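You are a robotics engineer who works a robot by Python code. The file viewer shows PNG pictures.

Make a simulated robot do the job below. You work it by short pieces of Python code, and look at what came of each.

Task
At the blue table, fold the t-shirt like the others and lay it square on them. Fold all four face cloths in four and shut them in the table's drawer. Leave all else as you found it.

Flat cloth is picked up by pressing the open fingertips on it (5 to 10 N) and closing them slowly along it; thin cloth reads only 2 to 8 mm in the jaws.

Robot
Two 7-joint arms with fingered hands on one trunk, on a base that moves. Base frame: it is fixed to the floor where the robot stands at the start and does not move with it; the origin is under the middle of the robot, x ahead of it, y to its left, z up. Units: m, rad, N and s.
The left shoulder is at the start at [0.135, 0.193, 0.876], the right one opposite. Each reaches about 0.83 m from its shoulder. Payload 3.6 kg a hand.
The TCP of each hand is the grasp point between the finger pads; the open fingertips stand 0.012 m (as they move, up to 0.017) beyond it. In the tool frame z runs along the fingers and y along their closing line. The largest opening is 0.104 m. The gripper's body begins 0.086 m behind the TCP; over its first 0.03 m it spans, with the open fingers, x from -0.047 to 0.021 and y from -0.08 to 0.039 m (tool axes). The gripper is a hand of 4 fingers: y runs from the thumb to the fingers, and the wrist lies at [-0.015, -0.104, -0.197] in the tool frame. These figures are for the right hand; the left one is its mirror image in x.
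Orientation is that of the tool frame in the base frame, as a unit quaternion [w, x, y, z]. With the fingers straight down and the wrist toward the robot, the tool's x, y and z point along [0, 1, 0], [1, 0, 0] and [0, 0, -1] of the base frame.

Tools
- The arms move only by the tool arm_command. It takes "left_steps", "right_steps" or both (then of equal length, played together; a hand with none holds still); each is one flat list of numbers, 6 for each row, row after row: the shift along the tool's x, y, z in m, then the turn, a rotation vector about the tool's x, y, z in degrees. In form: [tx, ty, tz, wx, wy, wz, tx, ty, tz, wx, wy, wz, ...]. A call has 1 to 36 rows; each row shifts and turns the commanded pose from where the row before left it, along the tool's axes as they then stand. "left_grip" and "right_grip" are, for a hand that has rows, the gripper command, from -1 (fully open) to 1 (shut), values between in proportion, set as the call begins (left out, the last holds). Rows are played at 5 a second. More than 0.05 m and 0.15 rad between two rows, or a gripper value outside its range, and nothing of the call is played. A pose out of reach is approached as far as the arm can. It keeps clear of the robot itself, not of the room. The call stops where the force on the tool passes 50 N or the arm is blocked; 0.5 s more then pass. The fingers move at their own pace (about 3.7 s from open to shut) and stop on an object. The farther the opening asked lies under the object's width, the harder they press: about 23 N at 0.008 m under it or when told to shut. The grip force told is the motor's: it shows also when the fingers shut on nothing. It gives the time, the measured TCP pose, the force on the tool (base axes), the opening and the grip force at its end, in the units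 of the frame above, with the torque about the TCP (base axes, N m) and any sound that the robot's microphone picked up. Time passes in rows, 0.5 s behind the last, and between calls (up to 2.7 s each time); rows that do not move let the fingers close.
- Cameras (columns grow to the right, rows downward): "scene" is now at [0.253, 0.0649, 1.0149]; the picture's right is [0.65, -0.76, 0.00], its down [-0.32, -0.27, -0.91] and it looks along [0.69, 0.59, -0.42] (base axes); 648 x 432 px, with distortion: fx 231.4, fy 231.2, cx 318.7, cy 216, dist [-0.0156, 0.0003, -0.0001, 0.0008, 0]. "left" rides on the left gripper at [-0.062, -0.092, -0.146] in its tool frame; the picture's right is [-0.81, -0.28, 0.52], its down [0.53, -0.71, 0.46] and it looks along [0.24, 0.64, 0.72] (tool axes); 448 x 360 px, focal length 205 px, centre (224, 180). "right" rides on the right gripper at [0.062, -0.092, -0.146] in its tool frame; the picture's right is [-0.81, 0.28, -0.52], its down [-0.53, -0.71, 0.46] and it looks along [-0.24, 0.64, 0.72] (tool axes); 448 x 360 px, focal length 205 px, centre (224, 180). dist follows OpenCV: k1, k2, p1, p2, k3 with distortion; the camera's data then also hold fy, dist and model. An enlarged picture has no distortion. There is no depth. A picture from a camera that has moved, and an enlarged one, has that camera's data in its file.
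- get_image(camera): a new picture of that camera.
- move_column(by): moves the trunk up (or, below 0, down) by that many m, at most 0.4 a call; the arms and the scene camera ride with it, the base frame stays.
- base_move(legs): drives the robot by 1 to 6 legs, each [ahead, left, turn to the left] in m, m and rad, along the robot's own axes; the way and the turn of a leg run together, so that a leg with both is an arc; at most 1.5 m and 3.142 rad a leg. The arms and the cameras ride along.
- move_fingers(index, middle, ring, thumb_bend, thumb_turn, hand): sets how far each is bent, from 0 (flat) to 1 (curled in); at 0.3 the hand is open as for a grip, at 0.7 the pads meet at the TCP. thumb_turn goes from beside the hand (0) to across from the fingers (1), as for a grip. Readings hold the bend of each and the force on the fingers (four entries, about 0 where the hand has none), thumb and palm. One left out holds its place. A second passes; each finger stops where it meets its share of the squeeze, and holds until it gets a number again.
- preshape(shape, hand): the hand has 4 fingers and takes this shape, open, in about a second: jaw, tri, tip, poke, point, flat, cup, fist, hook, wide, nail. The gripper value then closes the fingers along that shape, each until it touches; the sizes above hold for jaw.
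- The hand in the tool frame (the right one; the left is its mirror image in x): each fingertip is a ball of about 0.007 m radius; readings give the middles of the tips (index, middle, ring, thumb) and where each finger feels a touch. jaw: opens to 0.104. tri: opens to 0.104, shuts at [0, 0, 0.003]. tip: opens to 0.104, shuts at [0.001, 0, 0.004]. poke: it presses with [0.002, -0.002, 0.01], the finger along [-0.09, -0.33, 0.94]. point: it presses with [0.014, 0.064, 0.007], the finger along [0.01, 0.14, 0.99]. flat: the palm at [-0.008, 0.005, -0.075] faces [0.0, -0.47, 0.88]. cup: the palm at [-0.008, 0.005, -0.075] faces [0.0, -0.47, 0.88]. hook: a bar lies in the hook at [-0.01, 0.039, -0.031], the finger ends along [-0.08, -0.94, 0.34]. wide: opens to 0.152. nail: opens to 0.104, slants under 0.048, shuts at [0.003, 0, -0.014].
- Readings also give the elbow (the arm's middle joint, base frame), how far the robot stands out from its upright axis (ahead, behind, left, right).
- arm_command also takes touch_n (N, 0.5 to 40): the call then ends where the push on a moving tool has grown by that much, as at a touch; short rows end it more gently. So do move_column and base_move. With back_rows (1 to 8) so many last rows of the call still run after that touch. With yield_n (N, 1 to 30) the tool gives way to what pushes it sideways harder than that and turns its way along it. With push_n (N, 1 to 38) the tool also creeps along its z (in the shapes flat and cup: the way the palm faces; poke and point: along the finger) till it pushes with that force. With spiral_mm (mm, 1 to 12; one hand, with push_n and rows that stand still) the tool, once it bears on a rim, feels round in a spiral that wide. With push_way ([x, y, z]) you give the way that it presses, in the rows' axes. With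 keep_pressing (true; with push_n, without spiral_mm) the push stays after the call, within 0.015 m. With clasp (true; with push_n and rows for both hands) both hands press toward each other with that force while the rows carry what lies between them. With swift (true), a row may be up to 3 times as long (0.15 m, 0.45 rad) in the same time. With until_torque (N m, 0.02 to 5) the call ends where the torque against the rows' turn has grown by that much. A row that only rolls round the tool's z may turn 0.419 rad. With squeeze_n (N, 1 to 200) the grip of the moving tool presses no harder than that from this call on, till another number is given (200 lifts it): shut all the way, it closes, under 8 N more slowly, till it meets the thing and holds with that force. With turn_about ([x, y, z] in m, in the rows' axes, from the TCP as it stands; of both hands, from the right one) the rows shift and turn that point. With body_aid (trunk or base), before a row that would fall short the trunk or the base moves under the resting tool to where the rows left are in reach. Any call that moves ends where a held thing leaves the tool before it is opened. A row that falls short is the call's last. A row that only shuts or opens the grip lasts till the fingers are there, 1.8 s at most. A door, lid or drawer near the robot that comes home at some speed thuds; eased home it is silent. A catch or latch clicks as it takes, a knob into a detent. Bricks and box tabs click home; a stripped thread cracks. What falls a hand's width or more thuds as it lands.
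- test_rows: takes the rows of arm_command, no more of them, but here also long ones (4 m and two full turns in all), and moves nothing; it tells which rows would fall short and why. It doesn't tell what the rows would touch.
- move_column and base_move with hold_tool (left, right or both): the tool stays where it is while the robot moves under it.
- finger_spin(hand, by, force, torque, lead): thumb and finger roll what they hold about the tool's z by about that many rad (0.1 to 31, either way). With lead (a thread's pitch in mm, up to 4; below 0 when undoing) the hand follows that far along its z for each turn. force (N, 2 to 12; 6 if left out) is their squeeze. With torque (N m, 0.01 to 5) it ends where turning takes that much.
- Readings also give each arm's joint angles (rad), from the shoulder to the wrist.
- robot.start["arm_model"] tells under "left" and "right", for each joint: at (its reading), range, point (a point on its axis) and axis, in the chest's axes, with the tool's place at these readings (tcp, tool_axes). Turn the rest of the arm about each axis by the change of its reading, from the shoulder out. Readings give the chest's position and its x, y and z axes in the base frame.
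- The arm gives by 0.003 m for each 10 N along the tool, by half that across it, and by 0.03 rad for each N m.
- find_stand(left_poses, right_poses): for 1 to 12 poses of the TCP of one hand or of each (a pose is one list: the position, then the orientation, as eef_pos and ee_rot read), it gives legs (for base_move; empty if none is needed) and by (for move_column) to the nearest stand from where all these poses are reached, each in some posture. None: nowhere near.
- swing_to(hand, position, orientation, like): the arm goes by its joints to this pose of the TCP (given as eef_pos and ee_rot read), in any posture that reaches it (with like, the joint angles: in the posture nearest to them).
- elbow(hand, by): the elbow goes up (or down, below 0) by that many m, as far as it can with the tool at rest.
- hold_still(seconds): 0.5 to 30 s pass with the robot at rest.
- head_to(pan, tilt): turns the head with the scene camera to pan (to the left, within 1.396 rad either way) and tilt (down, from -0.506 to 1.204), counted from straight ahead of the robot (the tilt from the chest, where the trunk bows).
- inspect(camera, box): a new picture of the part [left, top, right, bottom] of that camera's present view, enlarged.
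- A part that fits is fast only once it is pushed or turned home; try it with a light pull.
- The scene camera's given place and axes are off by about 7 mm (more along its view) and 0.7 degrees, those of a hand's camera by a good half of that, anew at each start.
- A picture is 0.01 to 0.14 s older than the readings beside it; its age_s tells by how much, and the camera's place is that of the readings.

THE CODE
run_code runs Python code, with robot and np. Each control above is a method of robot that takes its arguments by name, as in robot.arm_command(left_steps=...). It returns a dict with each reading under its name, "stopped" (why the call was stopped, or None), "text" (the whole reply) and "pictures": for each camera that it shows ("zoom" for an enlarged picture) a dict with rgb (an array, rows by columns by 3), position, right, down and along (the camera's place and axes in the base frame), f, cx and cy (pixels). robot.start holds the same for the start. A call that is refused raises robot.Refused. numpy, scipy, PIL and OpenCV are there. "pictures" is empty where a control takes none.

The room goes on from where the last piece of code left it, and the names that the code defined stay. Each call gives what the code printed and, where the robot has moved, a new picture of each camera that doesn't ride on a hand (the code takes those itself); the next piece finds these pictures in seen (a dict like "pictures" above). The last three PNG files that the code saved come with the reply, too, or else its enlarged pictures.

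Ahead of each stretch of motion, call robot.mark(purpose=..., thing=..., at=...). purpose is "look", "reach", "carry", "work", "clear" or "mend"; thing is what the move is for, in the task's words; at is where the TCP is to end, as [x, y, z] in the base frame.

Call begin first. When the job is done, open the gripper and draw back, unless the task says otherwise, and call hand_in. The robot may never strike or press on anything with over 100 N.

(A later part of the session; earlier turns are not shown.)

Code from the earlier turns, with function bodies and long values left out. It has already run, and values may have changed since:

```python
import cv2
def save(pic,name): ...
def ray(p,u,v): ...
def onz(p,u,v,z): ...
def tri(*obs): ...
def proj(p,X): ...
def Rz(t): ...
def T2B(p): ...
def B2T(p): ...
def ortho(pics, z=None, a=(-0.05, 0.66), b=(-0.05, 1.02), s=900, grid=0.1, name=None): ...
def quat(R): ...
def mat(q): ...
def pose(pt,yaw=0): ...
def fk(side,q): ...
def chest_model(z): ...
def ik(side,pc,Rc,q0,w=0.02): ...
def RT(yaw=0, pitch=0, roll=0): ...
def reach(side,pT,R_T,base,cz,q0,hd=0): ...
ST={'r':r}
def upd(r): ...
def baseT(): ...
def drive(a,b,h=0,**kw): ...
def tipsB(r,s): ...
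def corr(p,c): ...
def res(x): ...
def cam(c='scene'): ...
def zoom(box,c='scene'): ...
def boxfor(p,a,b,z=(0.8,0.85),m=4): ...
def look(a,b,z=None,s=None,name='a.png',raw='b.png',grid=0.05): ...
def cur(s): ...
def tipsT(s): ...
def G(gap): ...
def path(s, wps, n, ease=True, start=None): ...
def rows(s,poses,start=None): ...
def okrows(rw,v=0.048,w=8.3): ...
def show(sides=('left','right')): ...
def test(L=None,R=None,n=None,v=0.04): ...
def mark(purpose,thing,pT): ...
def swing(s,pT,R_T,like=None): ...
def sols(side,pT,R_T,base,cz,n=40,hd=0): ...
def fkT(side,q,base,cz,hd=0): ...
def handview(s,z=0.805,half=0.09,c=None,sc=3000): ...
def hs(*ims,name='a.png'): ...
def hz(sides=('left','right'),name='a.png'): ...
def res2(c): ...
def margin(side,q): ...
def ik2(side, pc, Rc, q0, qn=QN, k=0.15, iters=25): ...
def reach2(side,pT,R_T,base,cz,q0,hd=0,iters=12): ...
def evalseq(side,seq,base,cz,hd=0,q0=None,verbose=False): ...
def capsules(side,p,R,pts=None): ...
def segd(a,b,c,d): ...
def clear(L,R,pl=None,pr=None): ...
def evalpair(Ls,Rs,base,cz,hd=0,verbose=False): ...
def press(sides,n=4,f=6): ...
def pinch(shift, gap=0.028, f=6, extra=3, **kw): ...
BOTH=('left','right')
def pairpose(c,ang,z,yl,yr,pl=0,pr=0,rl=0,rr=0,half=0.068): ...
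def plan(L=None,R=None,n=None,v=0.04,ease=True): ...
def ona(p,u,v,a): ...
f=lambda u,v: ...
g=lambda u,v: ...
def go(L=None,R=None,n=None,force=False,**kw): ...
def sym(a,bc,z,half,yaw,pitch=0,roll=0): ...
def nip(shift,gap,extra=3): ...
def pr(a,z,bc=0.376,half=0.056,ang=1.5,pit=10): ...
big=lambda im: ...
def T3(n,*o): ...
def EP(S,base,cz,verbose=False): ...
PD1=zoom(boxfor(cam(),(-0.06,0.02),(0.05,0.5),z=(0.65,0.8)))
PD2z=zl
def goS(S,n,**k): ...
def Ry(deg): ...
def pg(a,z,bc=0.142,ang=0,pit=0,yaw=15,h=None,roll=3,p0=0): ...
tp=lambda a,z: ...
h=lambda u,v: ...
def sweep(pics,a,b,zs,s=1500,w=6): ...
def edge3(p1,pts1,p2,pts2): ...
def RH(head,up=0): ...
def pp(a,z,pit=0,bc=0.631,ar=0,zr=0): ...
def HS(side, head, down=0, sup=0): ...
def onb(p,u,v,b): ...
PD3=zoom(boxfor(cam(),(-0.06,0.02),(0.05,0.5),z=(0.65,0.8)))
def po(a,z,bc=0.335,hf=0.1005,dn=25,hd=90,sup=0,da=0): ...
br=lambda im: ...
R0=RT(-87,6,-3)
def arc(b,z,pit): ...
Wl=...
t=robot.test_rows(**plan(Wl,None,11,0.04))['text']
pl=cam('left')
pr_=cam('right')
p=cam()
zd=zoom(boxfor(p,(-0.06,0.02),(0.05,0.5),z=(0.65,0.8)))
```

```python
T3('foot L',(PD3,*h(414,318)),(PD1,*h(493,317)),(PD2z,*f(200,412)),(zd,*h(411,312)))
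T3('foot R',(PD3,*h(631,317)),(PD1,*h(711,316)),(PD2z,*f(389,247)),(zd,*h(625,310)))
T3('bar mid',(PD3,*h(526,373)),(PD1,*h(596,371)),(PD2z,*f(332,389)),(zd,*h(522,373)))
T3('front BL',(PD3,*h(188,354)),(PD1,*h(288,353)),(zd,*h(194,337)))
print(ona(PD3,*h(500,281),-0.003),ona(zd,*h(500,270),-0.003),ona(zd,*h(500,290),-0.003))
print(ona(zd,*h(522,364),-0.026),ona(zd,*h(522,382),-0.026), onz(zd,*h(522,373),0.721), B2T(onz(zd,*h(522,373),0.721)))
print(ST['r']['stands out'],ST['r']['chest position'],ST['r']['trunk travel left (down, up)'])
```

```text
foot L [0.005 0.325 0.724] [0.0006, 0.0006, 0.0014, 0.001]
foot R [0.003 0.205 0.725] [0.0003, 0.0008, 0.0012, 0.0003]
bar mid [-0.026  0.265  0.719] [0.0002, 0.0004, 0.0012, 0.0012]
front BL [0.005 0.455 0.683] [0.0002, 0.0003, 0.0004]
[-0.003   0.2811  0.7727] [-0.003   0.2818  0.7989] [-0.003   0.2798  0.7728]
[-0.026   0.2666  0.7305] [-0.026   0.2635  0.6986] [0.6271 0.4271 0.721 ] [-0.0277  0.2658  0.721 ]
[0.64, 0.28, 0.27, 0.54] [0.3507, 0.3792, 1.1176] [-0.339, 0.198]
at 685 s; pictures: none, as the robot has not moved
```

```python
def ev(side,seq,base,cz=1.116,v=False,q0=None): return round(float(evalseq(side,[(np.array(p),R) for p,R in seq],base,cz,verbose=v,q0=q0)[0]),2)
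for pit in (35,45,55):
  for base in ((-0.62,0.2),(-0.62,0.28),(-0.68,0.2),(-0.68,0.28),(-0.74,0.24)):
    print(pit,base,[ev('left',[((a,0.265,0.72),RT(0,pit,0))],base) for a in (-0.02,-0.12,-0.22,-0.27,-0.32)])
print('place')
for cz in (1.116,1.2):
  for ba in (-0.48,-0.52,-0.56,-0.6):
    b=(ba,0.28)
    print(cz,ba,'R far',[ev('right',[((a,0.19,z),RT(0,3,3))],b,cz) for a,z in ((-0.07,0.85),(-0.09,0.72))],'L near',[ev('left',[((-0.19,bb,z),RT(-90,3,-3))],b,cz) for bb,z in ((0.365,0.85),(0.365,0.72),(0.21,0.85),(0.21,0.72))],
     'pick pu',ev('left',[((0.13,0.595,0.82),RT(-95,6,-3))],b,cz),'or',ev('left',[((0.18,0.305,0.82),RT(-88,6,-3))],b,cz),'or0',ev('left',[((0.145,0.27,0.82),RT(0,6,-3))],b,cz),'pk',ev('left',[((0.065,0.11,0.82),RT(-80,6,-3))],b,cz),'gr',ev('right',[((0.215,0.08,0.82),RT(0,6,3))],b,cz))
```

```text
35 (-0.62, 0.2) [0.78, 0.51, 0.28, 0.21, 0.17]
35 (-0.62, 0.28) [0.69, 0.4, 0.2, 0.14, 0.12]
35 (-0.68, 0.2) [0.86, 0.67, 0.4, 0.3, 0.22]
35 (-0.68, 0.28) [0.64, 0.57, 0.3, 0.21, 0.15]
35 (-0.74, 0.24) [0.64, 0.78, 0.5, 0.36, 0.27]
45 (-0.62, 0.2) [0.72, 0.45, 0.27, 0.21, 0.17]
45 (-0.62, 0.28) [0.64, 0.36, 0.21, 0.17, 0.15]
45 (-0.68, 0.2) [0.84, 0.61, 0.36, 0.28, 0.22]
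45 (-0.68, 0.28) [0.61, 0.52, 0.29, 0.23, 0.18]
45 (-0.74, 0.24) [0.61, 0.73, 0.45, 0.34, 0.26]
55 (-0.62, 0.2) [0.64, 0.39, 0.25, 0.2, 0.16]
55 (-0.62, 0.28) [0.58, 0.34, 0.22, 0.18, 0.15]
55 (-0.68, 0.2) [0.79, 0.54, 0.32, 0.26, 0.21]
55 (-0.68, 0.28) [0.56, 0.47, 0.28, 0.23, 0.19]
55 (-0.74, 0.24) [0.52, 0.66, 0.4, 0.31, 0.25]
place
1.116 -0.48 R far [-0.12, 0.16] L near [-0.07, 0.23, 0.15, 0.36] pick pu -0.17 or -0.03 or0 0.75 pk 0.5 gr 1.04
1.116 -0.52 R far [0.11, 0.27] L near [0.14, 0.35, 0.28, 0.48] pick pu -0.43 or -0.35 or0 0.7 pk 0.4 gr 0.79
1.116 -0.56 R far [0.25, 0.39] L near [0.29, 0.49, 0.42, 0.61] pick pu -0.74 or -0.62 or0 0.61 pk -0.02 gr 0.44
1.116 -0.6 R far [0.4, 0.52] L near [0.44, 0.64, 0.57, 0.76] pick pu -1.07 or -0.97 or0 0.46 pk -0.32 gr -0.2
1.2 -0.48 R far [0.17, 0.45] L near [0.19, 0.47, 0.33, 0.55] pick pu -0.43 or -0.39 or0 0.68 pk 0.39 gr 0.76
1.2 -0.52 R far [0.29, 0.56] L near [0.32, 0.64, 0.45, 0.53] pick pu -0.69 or -0.74 or0 0.6 pk -0.16 gr 0.42
1.2 -0.56 R far [0.43, 0.68] L near [0.47, 0.76, 0.59, 0.64] pick pu -0.99 or -1.09 or0 0.43 pk -0.34 gr -0.23
1.2 -0.6 R far [0.58, 0.82] L near [0.63, 0.87, 0.75, 0.76] pick pu -1.37 or -1.29 or0 -0.18 pk -0.66 gr -0.71
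at 685 s; pictures: none, as the robot has not moved
```

```python
mark('reach','drawer',(-0.024,0.26,0.719))
drive(-0.68,0.23)
Rh=RT(0,45,-3);zt=Rh[:,2];H=np.array([-0.024,0.26,0.719])
Lw=[((-0.12,0.2,0.84),RT(-35,22,-3)),(H-0.05*zt,Rh)]
test(Lw,None,n=14)
go(Lw,None,n=14,lg=G(0.024))
pl=cam('left');zl=zoom([150,110,350,290],'left');p=cam();zd=zoom(boxfor(p,(-0.1,0.02),(0.12,0.4),z=(0.68,0.8)))
hs(big(zl['rgb']),name='a.png');save(zd,'b.png')
```

```text
base [-0.6796  0.2342  0.0004]
every row is in reach
left fingertips at the last pose, as now bent (base frame): [[0.621, 0.414, 0.769], [0.615, 0.43, 0.769], [0.607, 0.444, 0.77], [0.585, 0.405, 0.734]]
left p [-0.0588  0.2623  0.7537] z [ 0.71 -0.05 -0.7 ] y [ 0.71 -0.    0.71] F [ 0.3 -0.   0.3] gap 0.024 gf 0.1 ff [0.0, 0.0, 0.1, 0.0, 0.1, 0.1] q [ 1.12  0.4  -1.16  1.61 -0.78 -0.99  1.6 ]
['t: 692.0', "left joints allow a turn about the tool's z of: [5.76, -2.618]"]
at 692 s; pictures: scene, a.png, b.png
```

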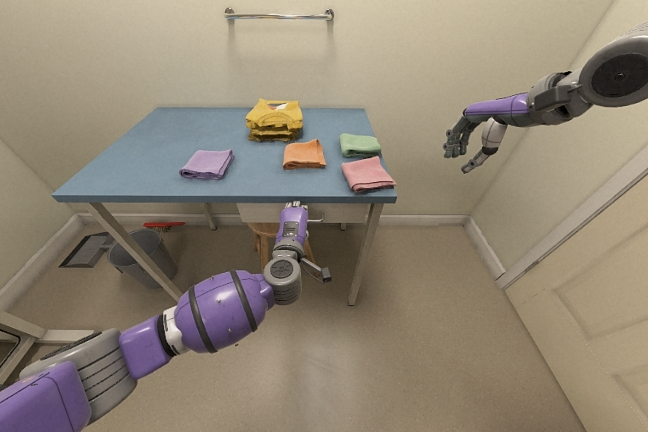

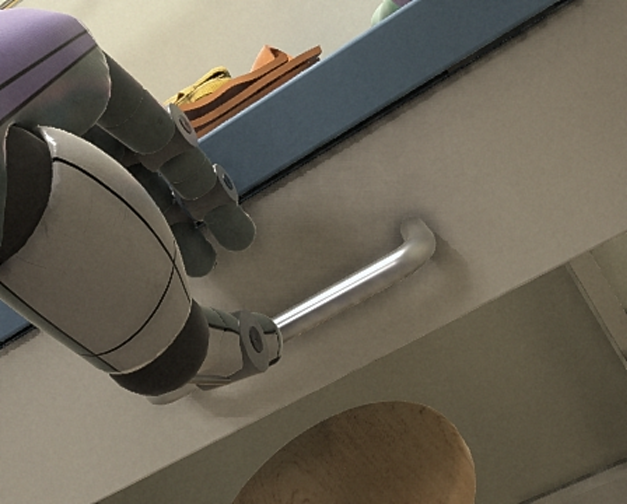

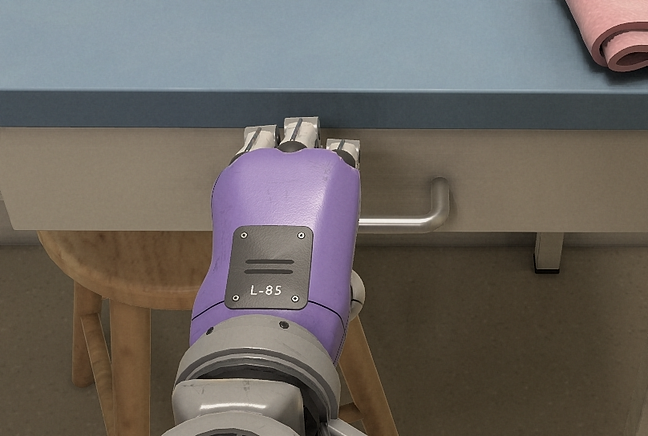

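```python
for u in ((290,321),(350,290),(400,264)): print(ona(zl,*f(*u),-0.027).round(4))
print('dia',ona(zl,*f(344,278),-0.027).round(4),ona(zl,*f(356,303),-0.027).round(4))
T3('bend R',(zl,*f(421,249)),(zd,440,220),(PD2z,*f(421,299)))
T3('foot R',(zl,*f(414,230)),(zd,440,185))
print('front top/bottom',ona(zl,*f(400,108),0.005).round(4),ona(zl,*f(400,352),0.005).round(4))
```

```text
[-0.027   0.2614  0.7283]
[-0.027   0.2364  0.7278]
[-0.027   0.2164  0.7274]
dia [-0.027   0.2359  0.7327] [-0.027   0.237   0.7225]
bend R [-0.025  0.207  0.727] [0.0008, 0.0024, 0.0017]
foot R [-0.002  0.205  0.729] [0.0004, 0.0004]
front top/bottom [0.005  0.1861 0.7721] [0.005  0.2365 0.6842]
at 692 s; pictures: none, as the robot has not moved
```

```python
H=np.array([-0.0255,0.26,0.7235])
r=go([(H-0.02*zt,Rh),(H,Rh)],None,n=6,touch_n=8);print(r['stopped'])
zl=zoom([150,110,350,290],'left')
r=upd(robot.arm_command(left_steps=[0.]*6*5,left_grip=1));show(['left']);print(r['stopped'])
z2=zoom([150,110,350,290],'left');hs(big(zl['rgb']),big(z2['rgb']),name='a.png')
```

```text
left p [-0.0264  0.26    0.7239] z [ 0.71 -0.05 -0.7 ] y [ 0.7  -0.    0.71] F [-2.6 -0.2  0.3] gap 0.0236 gf 0.1 ff [0.1, 2.6, 0.1, 0.1, 0.1, 0.0] q [ 1.16  0.32 -1.18  1.37 -0.86 -0.88  1.74]
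['t: 694.4', "left joints allow a turn about the tool's z of: [5.76, -2.618]"]
None
left p [-0.0245  0.2602  0.7201] z [ 0.71 -0.05 -0.71] y [ 0.71 -0.    0.71] F [ 3.6 -0.7  0.1] gap 0.0009 gf 22.9 ff [12.0, 3.7, 3.8, 0.0, 19.8, 0.0] q [ 1.17  0.32 -1.18  1.35 -0.86 -0.87  1.74]
['t: 696.5', "left joints allow a turn about the tool's z of: [5.76, -2.618]"]
None
at 697 s; pictures: scene, a.png
```

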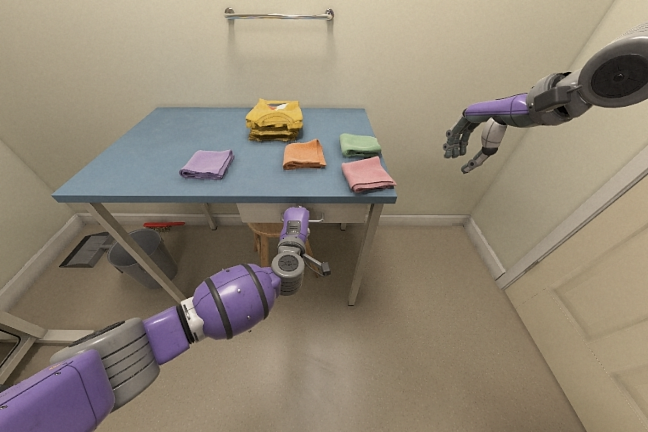

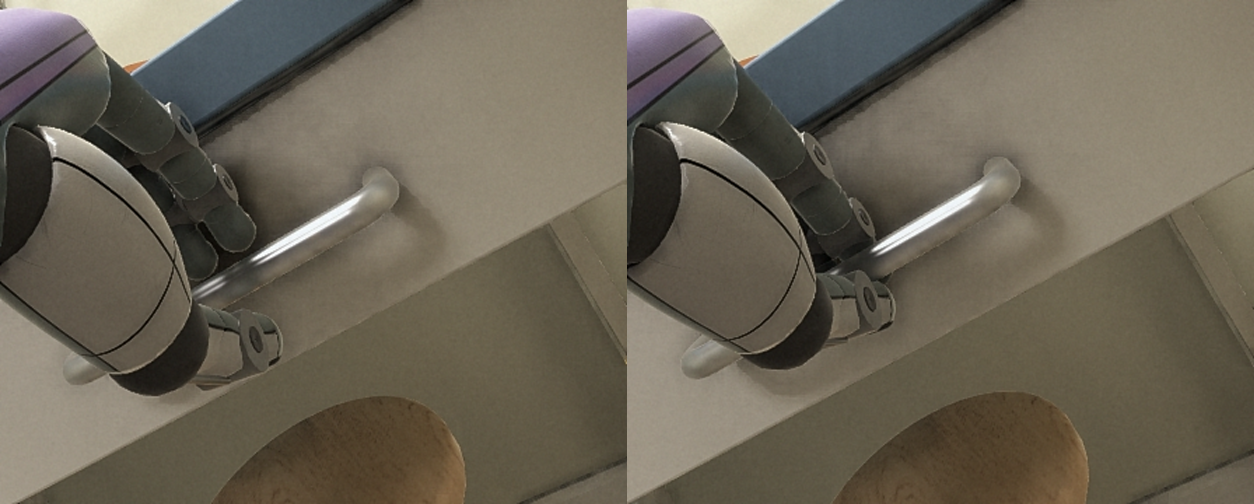

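```python
mark('work','drawer',(-0.30,0.26,0.722))
def pull(ds,side='left',**kw):
    R=cur(side)[1];st=[float(v) for d in ds for v in list(R.T@np.array([d,0,0.]))+[0,0,0]]
    r=upd(robot.arm_command(**{side+'_steps':st},**kw));show([side]);print(r['stopped'],[l for l in r['text'].split('\n') if 'sound' in l.lower() or 'hear' in l.lower()]);return r
r=pull([-0.004,-0.008,-0.012]+[-0.015]*9,yield_n=10)
p=cam();zd=zoom(boxfor(p,(-0.25,0.05),(0.03,0.5),z=(0.68,0.8)));save(zd,'b.png')
```

```text
left p [-0.1806  0.2604  0.7201] z [ 0.7  -0.05 -0.71] y [ 0.71 -0.    0.71] F [ 9.7 -0.4 -1.1] gap 0.0006 gf 23.1 ff [12.9, 4.4, 5.0, 0.0, 18.9, 0.0] q [ 0.83  0.48 -1.21  1.86 -1.02 -1.13  1.62]
['t: 699.4', "left joints allow a turn about the tool's z of: [2.443, -2.094]"]
None []
at 699 s; pictures: scene, b.png
```

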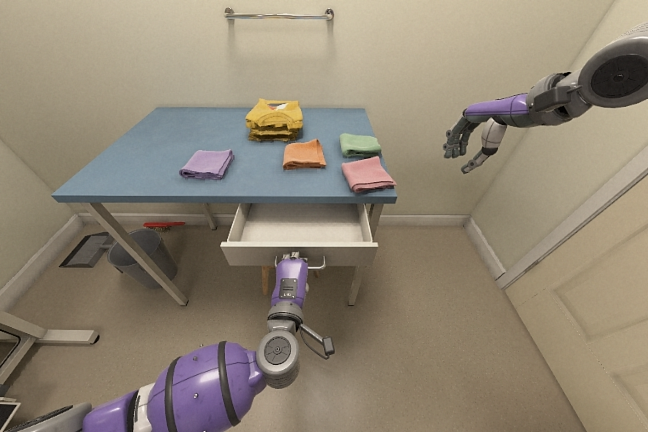

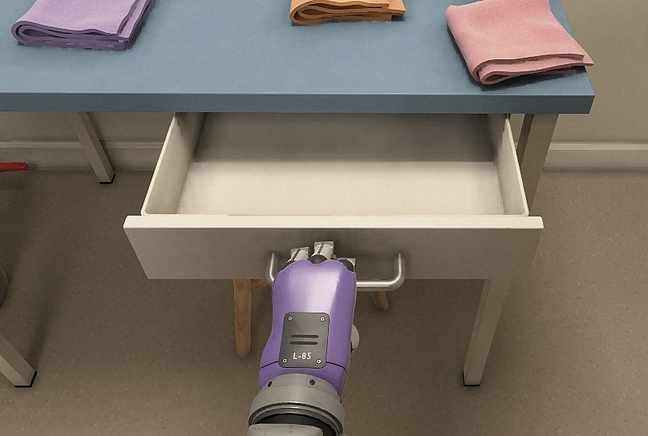

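```python
r=pull([-0.01]*14,yield_n=10,touch_n=9)
p=cam();zd=zoom(boxfor(p,(-0.36,0.05),(0.03,0.5),z=(0.68,0.8)));save(zd,'b.png')
```

```text
left p [-0.3194  0.2605  0.7201] z [ 0.71 -0.05 -0.7 ] y [ 0.71 -0.    0.71] F [10.2  0.9 -0.6] gap 0.0006 gf 22.7 ff [13.2, 4.4, 4.9, 0.1, 19.0, 0.0] q [ 0.54  0.55 -1.32  2.07 -1.33 -1.3   1.61]
['t: 705.4', "left joints allow a turn about the tool's z of: [4.189, -1.396]"]
None []
at 705 s; pictures: scene, b.png
```

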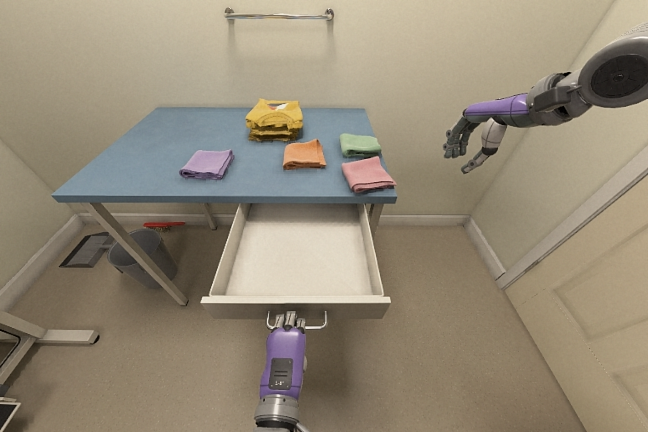

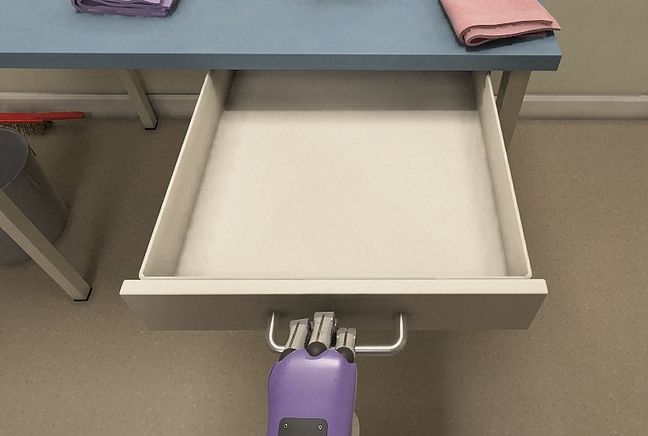

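```python
PDo=zoom(boxfor(cam(),(-0.32,0.05),(0.05,0.48),z=(0.68,0.8)))
mark('clear','drawer',(-0.25,0.5,0.93))
p0,R0=cur('left')
Lw=[(p0+np.array([0.001,0,0.002]),R0,0.12),(p0+np.array([-0.006,0,0.009]),R0,0.26),(p0+np.array([-0.025,0,0.035]),R0,0.4),((-0.31,0.33,0.86),RT(-10,25,-3),0.72),((-0.14,0.5,0.93),RT(-5,6,-3),1)]
t=robot.test_rows(**plan(Lw,None,24,0.04,False))['text'];print(t[:300])
```

```text
left hand would fall short: row 14, 15, 16, 17, 18, 19, 20, 21, 22, 23, 24 (row 14: joint 4 at its end (1 is at the shoulder); short by 0.02 m and 0.052 rad; another posture of the arm reaches the last pose; with body_aid the robot looks for a place from which the rows are in reach)
left fingertips
at 705 s; pictures: scene, 1067_zoom.png
```

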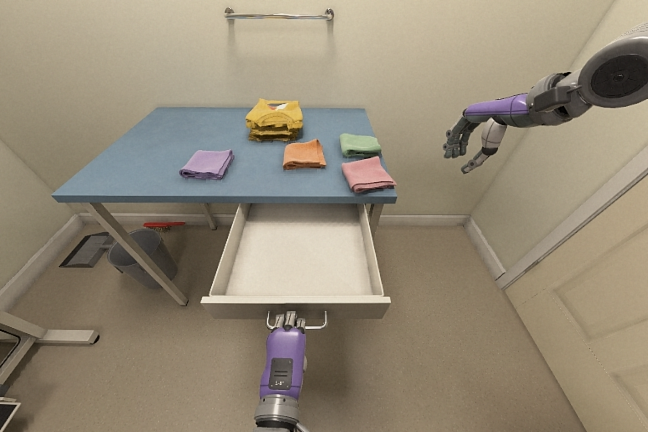

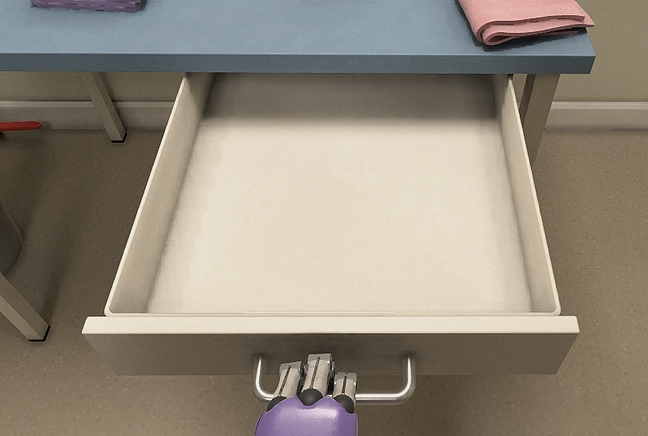

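```python
for mid in ([((-0.328,0.26,0.795),RT(-10,35,-3),0.55),((-0.26,0.29,0.83),RT(-15,20,-3),0.72)],[((-0.328,0.26,0.795),RT(-25,30,-3),0.55),((-0.26,0.29,0.83),RT(-25,15,-3),0.72)]):
    Lw=[(p0+np.array([0.001,0,0.002]),R0,0.12),(p0+np.array([-0.004,0,0.009]),R0,0.24),(p0+np.array([-0.014,0,0.035]),R0,0.38)]+mid+[((-0.10,0.48,0.91),RT(-5,6,-3),1)]
    t=robot.test_rows(**plan(Lw,None,26,0.04,False))['text'];print(t[:200])
    if t.startswith('every'): break
for n,u in (('rimFL',(108,313)),('rimFR',(558,313)),('rimBL',(190,75)),('rimBR',(510,75))): print(n,[B2T(onz(PDo,*u,z)).round(3) for z in (0.755,0.765)])
for n,u in (('flL1',(152,312)),('flL2',(205,130)),('flR1',(528,312)),('flR2',(497,130))): print(n,[B2T(onz(PDo,*u,z)).round(3) for z in (0.69,0.70)])
print('front top',ona(PDo,300,333,-0.29).round(3),B2T(onz(PDo,300,316,0.77)).round(3))
```

```text
left hand would fall short: row 15, 16, 17, 18, 19, 20, 21, 22, 23, 24, 25, 26 (row 15: joint 4 at its end (1 is at the shoulder); short by 0.005 m and 0.017 rad; another posture of the arm reaches th
left hand would fall short: row 14, 15, 16, 17, 18, 19, 20, 21, 22, 23, 24, 25, 26 (row 14: joint 4 at its end (1 is at the shoulder); short by 0.007 m and 0.087 rad; another posture of the arm reache
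rimFL [array([-0.266,  0.447,  0.755]), array([-0.271,  0.442,  0.765])]
rimFR [array([-0.268,  0.086,  0.755]), array([-0.273,  0.089,  0.765])]
rimBL [array([0.012, 0.443, 0.755]), array([0.001, 0.438, 0.765])]
rimBR [array([0.013, 0.083, 0.755]), array([0.003, 0.086, 0.765])]
flL1 [array([-0.235,  0.438,  0.69 ]), array([-0.24 ,  0.434,  0.7  ])]
flL2 [array([-0.013,  0.435,  0.69 ]), array([-0.022,  0.431,  0.7  ])]
flR1 [array([-0.237,  0.093,  0.69 ]), array([-0.242,  0.096,  0.7  ])]
flR2 [array([-0.012,  0.092,  0.69 ]), array([-0.021,  0.094,  0.7  ])]
front top [-0.29  0.29  0.77] [-0.277  0.291  0.77 ]
at 705 s; pictures: scene
```

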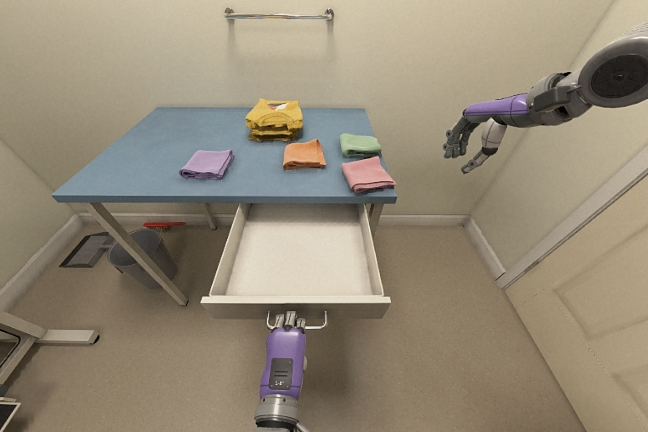

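```python
for mid in ([((-0.326,0.25,0.79),RT(0,47,-3),0.52),((-0.27,0.25,0.815),RT(0,42,-3),0.65),((-0.19,0.32,0.865),RT(-3,22,-3),0.8)],[((-0.324,0.235,0.788),RT(0,52,-3),0.52),((-0.27,0.235,0.81),RT(0,46,-3),0.65),((-0.18,0.31,0.865),RT(-3,24,-3),0.8)]):
    Lw=[(p0+np.array([0.001,0,0.002]),R0,0.11),(p0+np.array([-0.004,0,0.009]),R0,0.22),(p0+np.array([-0.012,0,0.035]),R0,0.36)]+mid+[((-0.08,0.47,0.91),RT(-5,6,-3),1)]
    t=robot.test_rows(**plan(Lw,None,26,0.04,False))['text'];print(t[:200])
    if t.startswith('every'):
        r=go(Lw,None,n=26,lg=G(0.024),ease=False);print(r['stopped']);break
```

```text
every row is in reach
left fingertips at the last pose, as now bent (base frame): [[0.501, 0.589, 0.908], [0.495, 0.604, 0.908], [0.491, 0.62, 0.909], [0.487, 0.59, 0.908]]
left p [-0.0836  0.4706  0.9118] z [ 0.1  -0.07 -0.99] y [ 0.99 -0.08  0.1 ] F [-0.  -0.3  0.3] gap 0.0259 gf 0.1 ff [0.0, 0.0, 0.1, 0.0, 0.1, 0.0] q [ 1.3   0.75 -0.42  1.87  0.76 -1.46  0.48]
['t: 713.3', "left joints allow a turn about the tool's z of: [2.269, -2.793]"]
None
at 713 s; pictures: scene
```

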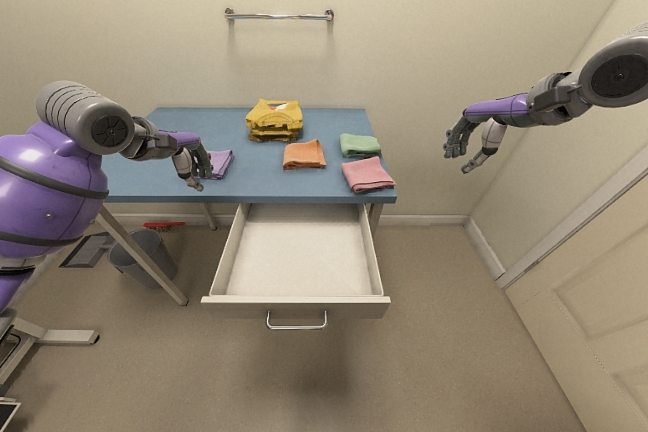

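```python
mark('reach','purple and green face cloths',(0.093,0.563,0.84))
r=drive(-0.535,0.29);print(r['stopped'])
RLp=RT(-17,5,-3);RRg=RT(12,5,3)
Lw=[((0.088,0.555,0.88),RLp),((0.093,0.563,0.848),RLp)]
Rw=[((0.18,0.06,0.90),RRg),((0.214,0.076,0.853),RRg)]
test(Lw,Rw,n=9)
go(Lw,Rw,n=9,lg=G(0.032),rg=G(0.032))
hs(handview('left',0.822,0.09,sc=2800),handview('right',0.828,0.09,sc=2800),name='a.png')
print(B2T(ST['r']['left_elbow']),B2T(ST['r']['right_elbow']))
```

```text
base [-0.532   0.2887  0.0064]
None
every row is in reach
left fingertips at the last pose, as now bent (base frame): [[0.64, 0.744, 0.846], [0.639, 0.761, 0.847], [0.637, 0.777, 0.849], [0.6, 0.745, 0.844]]
right fingertips at the last pose, as now bent (base frame): [[0.938, 0.366, 0.852], [0.948, 0.353, 0.852], [0.958, 0.339, 0.854], [0.905, 0.336, 0.848]]
left p [0.0928 0.5629 0.8483] z [ 0.07 -0.08 -0.99] y [ 0.95 -0.29  0.09] F [0.3 0.1 0.3] gap 0.0326 gf 0.0 ff [0.0, 0.0, 0.1, 0.1, 0.0, 0.0] q [ 1.25  0.76 -0.41  1.58  0.95 -1.22  0.05]
right p [0.2132 0.0765 0.8526] z [ 0.07  0.07 -0.99] y [0.97 0.21 0.09] F [0.  0.8 0.2] gap 0.0332 gf 0.0 ff [0.0, 0.1, 0.1, 0.0, 0.1, 0.0] q [ 2.1   0.58 -1.76  0.95  1.56 -0.65  0.23]
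['t: 717.4', "left joints allow a turn about the tool's z of: [1.396, -2.618]", "right joints allow a turn about the tool's z of: [1.222, -0.524]"]
[-0.2826  0.6873  0.942 ] [-0.1746 -0.0489  1.09  ]
at 717 s; pictures: scene, a.png
```

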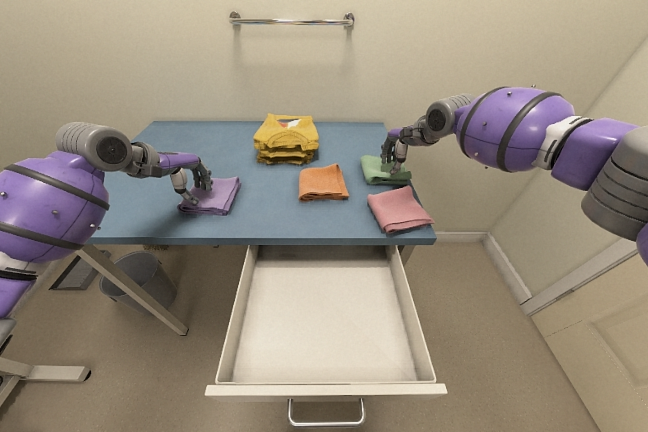

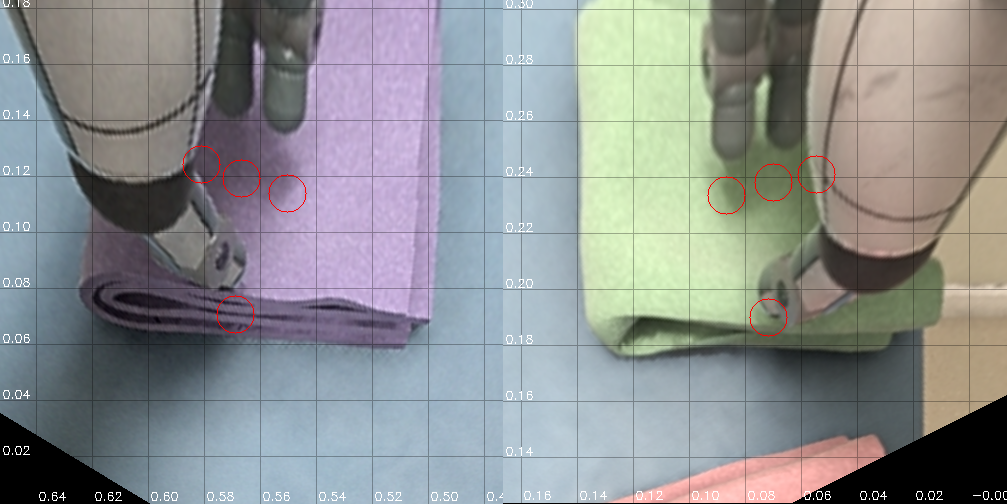

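```python
go([((0.101,0.561,0.834),RLp)],[((0.217,0.076,0.836),RRg)],n=2,quiet=True)
press(BOTH,7,9)
pinch({'left':1,'right':1},gap=0.032,f=9)
pL,pR=cur('left')[0],cur('right')[0]
mark('carry','purple and green face cloths',(-0.085,0.27,0.725))
go([(pL+np.array([0.0,0,0.07]),RLp)],[(pR+np.array([0,0,0.07]),RRg)],n=5)
p=cam();z1=zoom(boxfor(p,(0.05,0.22),(0.48,0.65),z=(0.8,0.92)));z2=zoom(boxfor(p,(0.17,0.33),(0.0,0.16),z=(0.8,0.92)));hs(z1['rgb'],z2['rgb'],name='a.png');hz(name='c.png')
```

```text
left p [0.1017 0.5599 0.8232] z [ 0.07 -0.07 -0.99] y [ 0.95 -0.29  0.09] F [-0.   0.7  7.8] gap 0.0312 gf 0.0 ff [0.1, 0.1, 0.0, 0.0, 0.0, 0.0] q [ 1.24  0.72 -0.43  1.52  0.92 -1.16  0.02]
right p [0.2186 0.0763 0.823 ] z [ 0.08  0.06 -0.99] y [0.97 0.21 0.09] F [-1.3  0.   7.3] gap 0.0297 gf 0.1 ff [0.0, 0.0, 0.0, 0.0, 0.0, 0.0] q [ 2.02  0.53 -1.73  0.85  1.57 -0.62  0.17]
['t: 720.1', "left joints allow a turn about the tool's z of: [1.222, -2.443]", "right joints allow a turn about the tool's z of: [0.0, 0.0]"]
left p [0.118  0.5553 0.8243] z [ 0.08 -0.07 -0.99] y [ 0.95 -0.29  0.1 ] F [0.2 0.2 8.3] gap 0.0 gf 23.5 ff [0.1, 0.1, 0.0, 0.0, 0.0, 0.1] q [ 1.29  0.68 -0.45  1.44  0.91 -1.15 -0.01]
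right p [0.2346 0.081  0.8233] z [ 0.08  0.07 -0.99] y [0.97 0.21 0.09] F [-1.5  1.8  9.3] gap 0.0 gf 22.9 ff [0.0, 0.0, 0.1, 0.1, 0.0, 0.0] q [ 2.    0.43 -1.66  0.67  1.65 -0.64  0.02]
['t: 722.7', "left joints allow a turn about the tool's z of: [1.047, -2.269]", "right joints allow a turn about the tool's z of: [0.0, 0.0]"]
left p [0.1186 0.5547 0.8885] z [ 0.06 -0.07 -1.  ] y [ 0.95 -0.29  0.08] F [ 0.2  0.  -0.2] gap 0.0 gf 23.4 ff [0.1, 0.0, 0.0, 0.0, 0.1, 0.0] q [ 1.42  0.69 -0.44  1.48  0.95 -1.31  0.02]
right p [0.2351 0.0803 0.8873] z [ 0.07  0.07 -0.99] y [0.98 0.2  0.09] F [-0.2  0.6 -0.4] gap 0.0 gf 22.8 ff [0.0, 0.0, 0.1, 0.1, 0.1, 0.1] q [ 2.11  0.48 -1.65  0.77  1.6  -0.76  0.11]
['t: 724.4', "left joints allow a turn about the tool's z of: [1.047, -2.269]", "right joints allow a turn about the tool's z of: [1.047, -0.175]"]
at 724 s; pictures: scene, a.png, c.png
```

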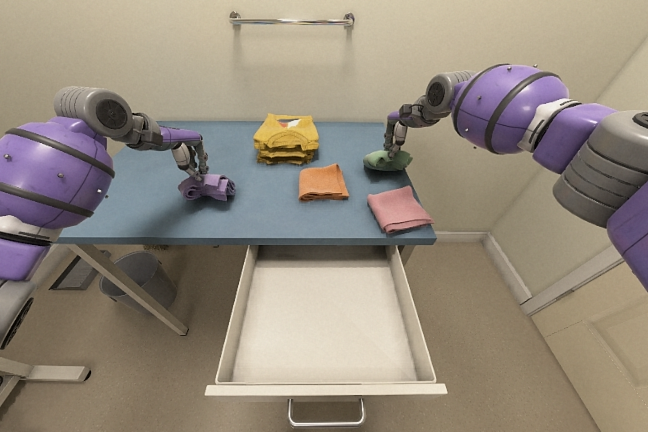

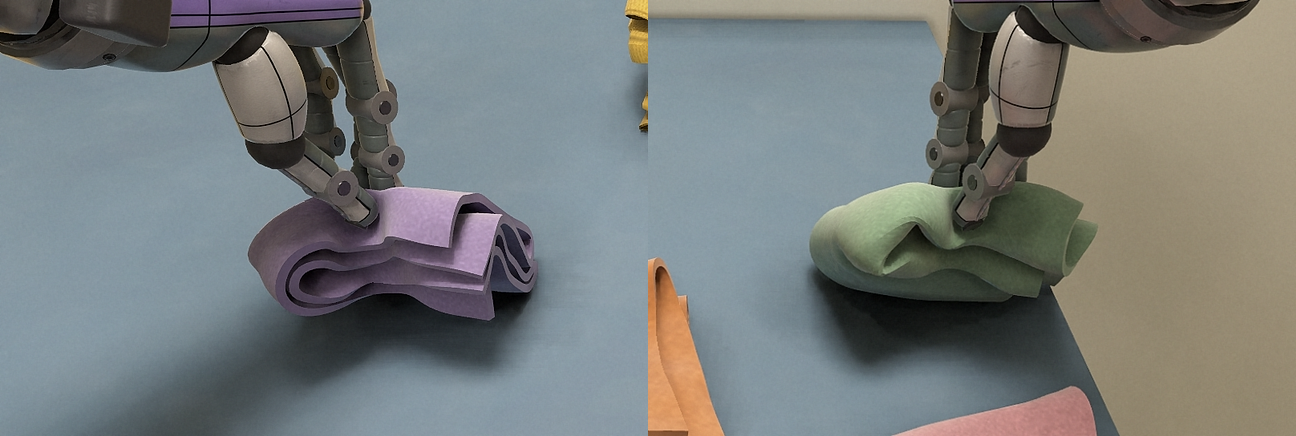

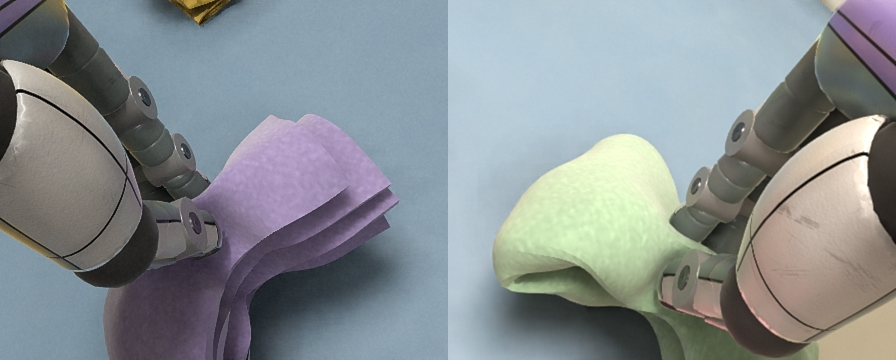

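```python
RL2=RT(-12,5,-3)
Lw=[((0.10,0.53,0.915),RLp,0.12),((0.02,0.40,0.915),RT(-14,3,-3),0.4),((-0.04,0.347,0.875),RT(-12,2,-3),0.58),((-0.047,0.345,0.80),RL2,0.75)]
Rw=[((0.21,0.085,0.925),RRg,0.12),((0.04,0.15,0.925),RT(12,3,3),0.4),((-0.04,0.178,0.875),RT(12,2,3),0.58),((-0.047,0.18,0.80),RRg,0.75)]
Lw2=[((-0.052,0.345,0.772),RL2),((-0.078,0.345,0.742),RL2),((-0.096,0.345,0.727),RL2)]
Rw2=[((-0.052,0.18,0.772),RRg),((-0.078,0.18,0.742),RRg),((-0.096,0.18,0.727),RRg)]
t=robot.test_rows(**plan(Lw+[w+(x,) for w,x in zip(Lw2,(0.82,0.92,1))],Rw+[w+(x,) for w,x in zip(Rw2,(0.82,0.92,1))],26,0.04))['text'];print(t[:400])
if t.startswith('every'):
    go(Lw,Rw,n=18)
    p=cam();z1=zoom(boxfor(p,(-0.15,0.03),(0.08,0.45),z=(0.69,0.82)));save(z1,'a.png');hz(name='c.png')
    print(B2T(ST['r']['left_elbow']),B2T(ST['r']['right_elbow']))
```

```text
every row is in reach
left fingertips at the last pose, as now bent (base frame): [[0.535, 0.467, 0.725], [0.532, 0.479, 0.724], [0.526, 0.5, 0.727], [0.519, 0.466, 0.724]]
right fingertips at the last pose, as now bent (base frame): [[0.597, 0.325, 0.724], [0.605, 0.314, 0.722], [0.615, 0.296, 0.725], [0.583, 0.31, 0.723]]
left p [-0.0479  0.3451  0.8009] z [ 0.07 -0.07 -1.  ] y [ 0.97 -0.21  0.08] F [ 0.1 -0.   0.1] gap 0.0 gf 23.1 ff [0.0, 0.0, 0.0, 0.0, 0.0, 0.1] q [ 1.09  0.54 -0.81  2.19  0.32 -1.51  0.81]
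right p [-0.0482  0.1783  0.8006] z [ 0.07  0.06 -1.  ] y [0.97 0.21 0.08] F [-0.2  0.5  0.1] gap 0.0 gf 23.1 ff [0.0, 0.1, 0.0, 0.0, 0.1, 0.1] q [ 2.06  0.91 -1.93  2.23  0.51 -1.04  1.5 ]
['t: 728.4', "left joints allow a turn about the tool's z of: [4.014, -0.698]", "right joints allow a turn about the tool's z of: [1.745, -0.698]"]
[-0.2966  0.6247  0.876 ] [-0.2393 -0.1331  1.081 ]
at 729 s; pictures: scene, a.png, c.png
```

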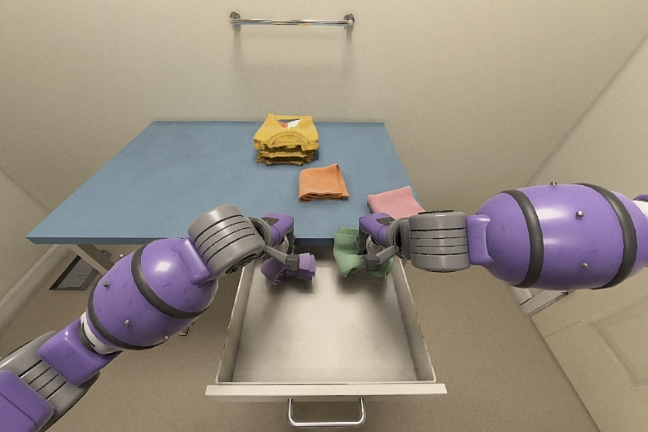

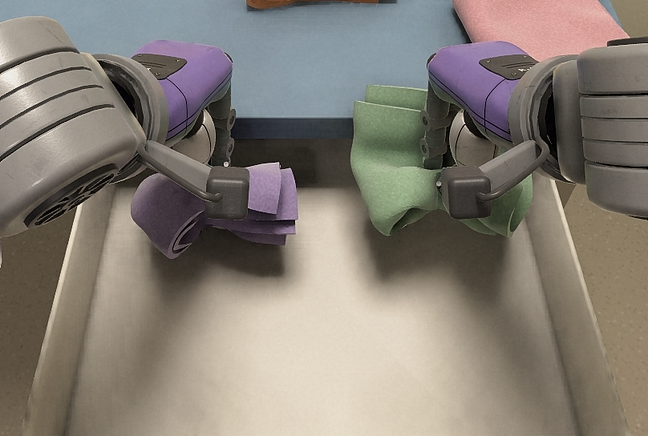

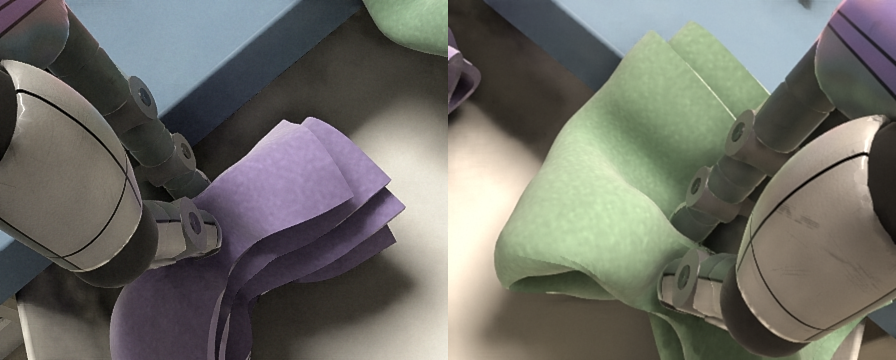

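```python
Rw2=[((-0.066,0.18,0.775),RRg),((-0.085,0.18,0.745),RRg),((-0.096,0.18,0.728),RRg)]
go(Lw2,Rw2,n=8)
p=cam();z1=zoom(boxfor(p,(-0.15,0.03),(0.08,0.45),z=(0.69,0.80)));save(z1,'a.png');hz(name='c.png')
```

```text
left p [-0.0957  0.3448  0.7274] z [ 0.07 -0.07 -1.  ] y [ 0.97 -0.21  0.08] F [0.7 0.1 1.2] gap 0.0 gf 23.3 ff [0.1, 0.0, 0.0, 0.0, 0.0, 0.0] q [ 0.88  0.6  -0.9   2.21  0.12 -1.35  0.89]
right p [-0.095   0.1808  0.7275] z [ 0.08  0.07 -0.99] y [0.97 0.21 0.09] F [ 0.2  0.7 -0.2] gap 0.0 gf 22.5 ff [0.0, 0.0, 0.0, 0.0, 0.1, 0.0] q [ 1.83  0.9  -2.    2.25  0.17 -1.08  1.66]
['t: 731.7', "left joints allow a turn about the tool's z of: [4.363, -1.571]", "right joints allow a turn about the tool's z of: [1.745, -1.047]"]
at 732 s; pictures: scene, a.png, c.png
```

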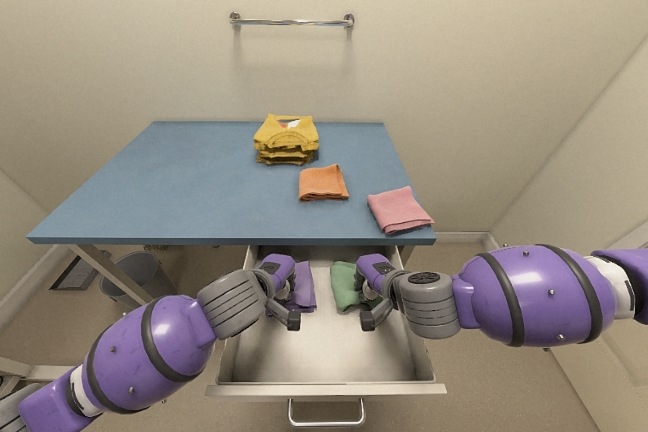

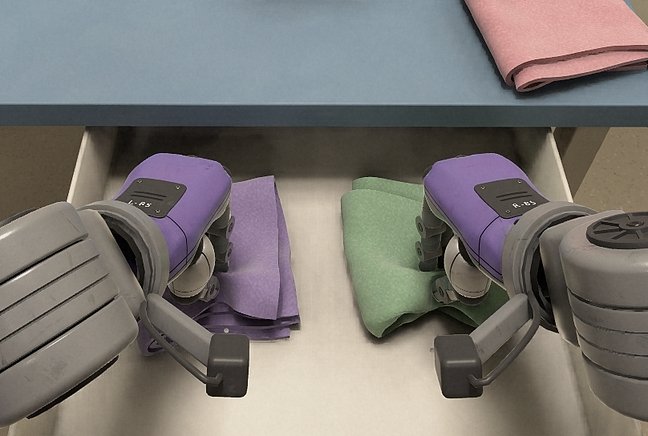

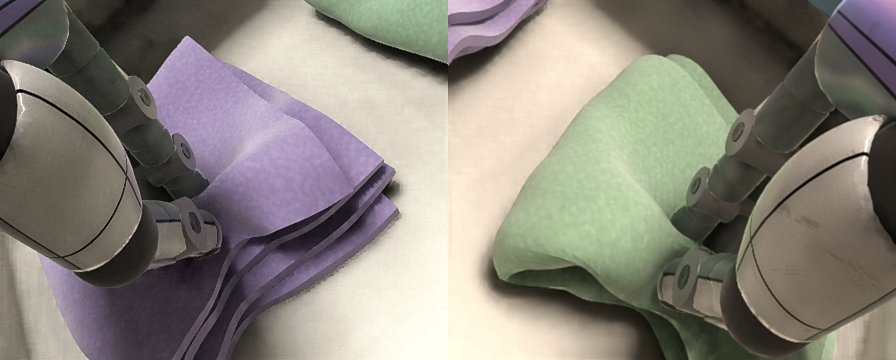

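```python
go([((-0.079,0.345,0.7285),RL2)],[((-0.079,0.18,0.728),RRg)],n=3,quiet=True)
mark('clear','purple and green face cloths',(-0.04,0.27,0.87))
Lw=[((-0.088,0.347,0.731),RL2,0.25),((-0.093,0.348,0.738),RL2,0.5),((-0.088,0.35,0.78),RL2,0.72),((-0.05,0.365,0.865),RT(-12,3,-3),1)]
Rw=[((-0.088,0.178,0.731),RRg,0.25),((-0.093,0.177,0.738),RRg,0.5),((-0.088,0.175,0.78),RRg,0.72),((-0.05,0.15,0.865),RT(12,3,3),1)]
t=robot.test_rows(**plan(Lw,Rw,15,0.04,False))['text'];print(t[:200])
go(Lw,Rw,n=15,lg=G(0.032),rg=G(0.032),ease=False)
pl=cam('left');pr_=cam('right');hs(big(pl['rgb']),big(pr_['rgb']),name='c.png')
zz=look((-0.2,0.05),(0.05,0.48),0.72,name='a.png',raw='b.png')
```

```text
every row is in reach
left fingertips at the last pose, as now bent (base frame): [[0.57, 0.503, 0.862], [0.567, 0.516, 0.861], [0.562, 0.536, 0.864], [0.554, 0.503, 0.862]]
right fingertips at the la
left p [-0.0501  0.3642  0.8656] z [ 0.04 -0.06 -1.  ] y [ 0.98 -0.21  0.05] F [0.2 0.  0.2] gap 0.0308 gf 0.1 ff [0.0, 0.0, 0.1, 0.1, 0.0, 0.0] q [ 1.21  0.55 -0.7   2.26  0.52 -1.7   0.79]
right p [-0.0502  0.1496  0.865 ] z [ 0.04  0.06 -1.  ] y [0.98 0.21 0.05] F [-0.1  0.2 -0.4] gap 0.0329 gf 0.1 ff [0.0, 0.1, 0.0, 0.0, 0.0, 0.0] q [ 2.25  1.04 -1.9   2.3   0.78 -1.04  1.33]
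['t: 736.3', "left joints allow a turn about the tool's z of: [4.014, -0.524]", "right joints allow a turn about the tool's z of: [1.92, -0.698]"]
at 736 s; pictures: scene, c.png, a.png, b.png
```

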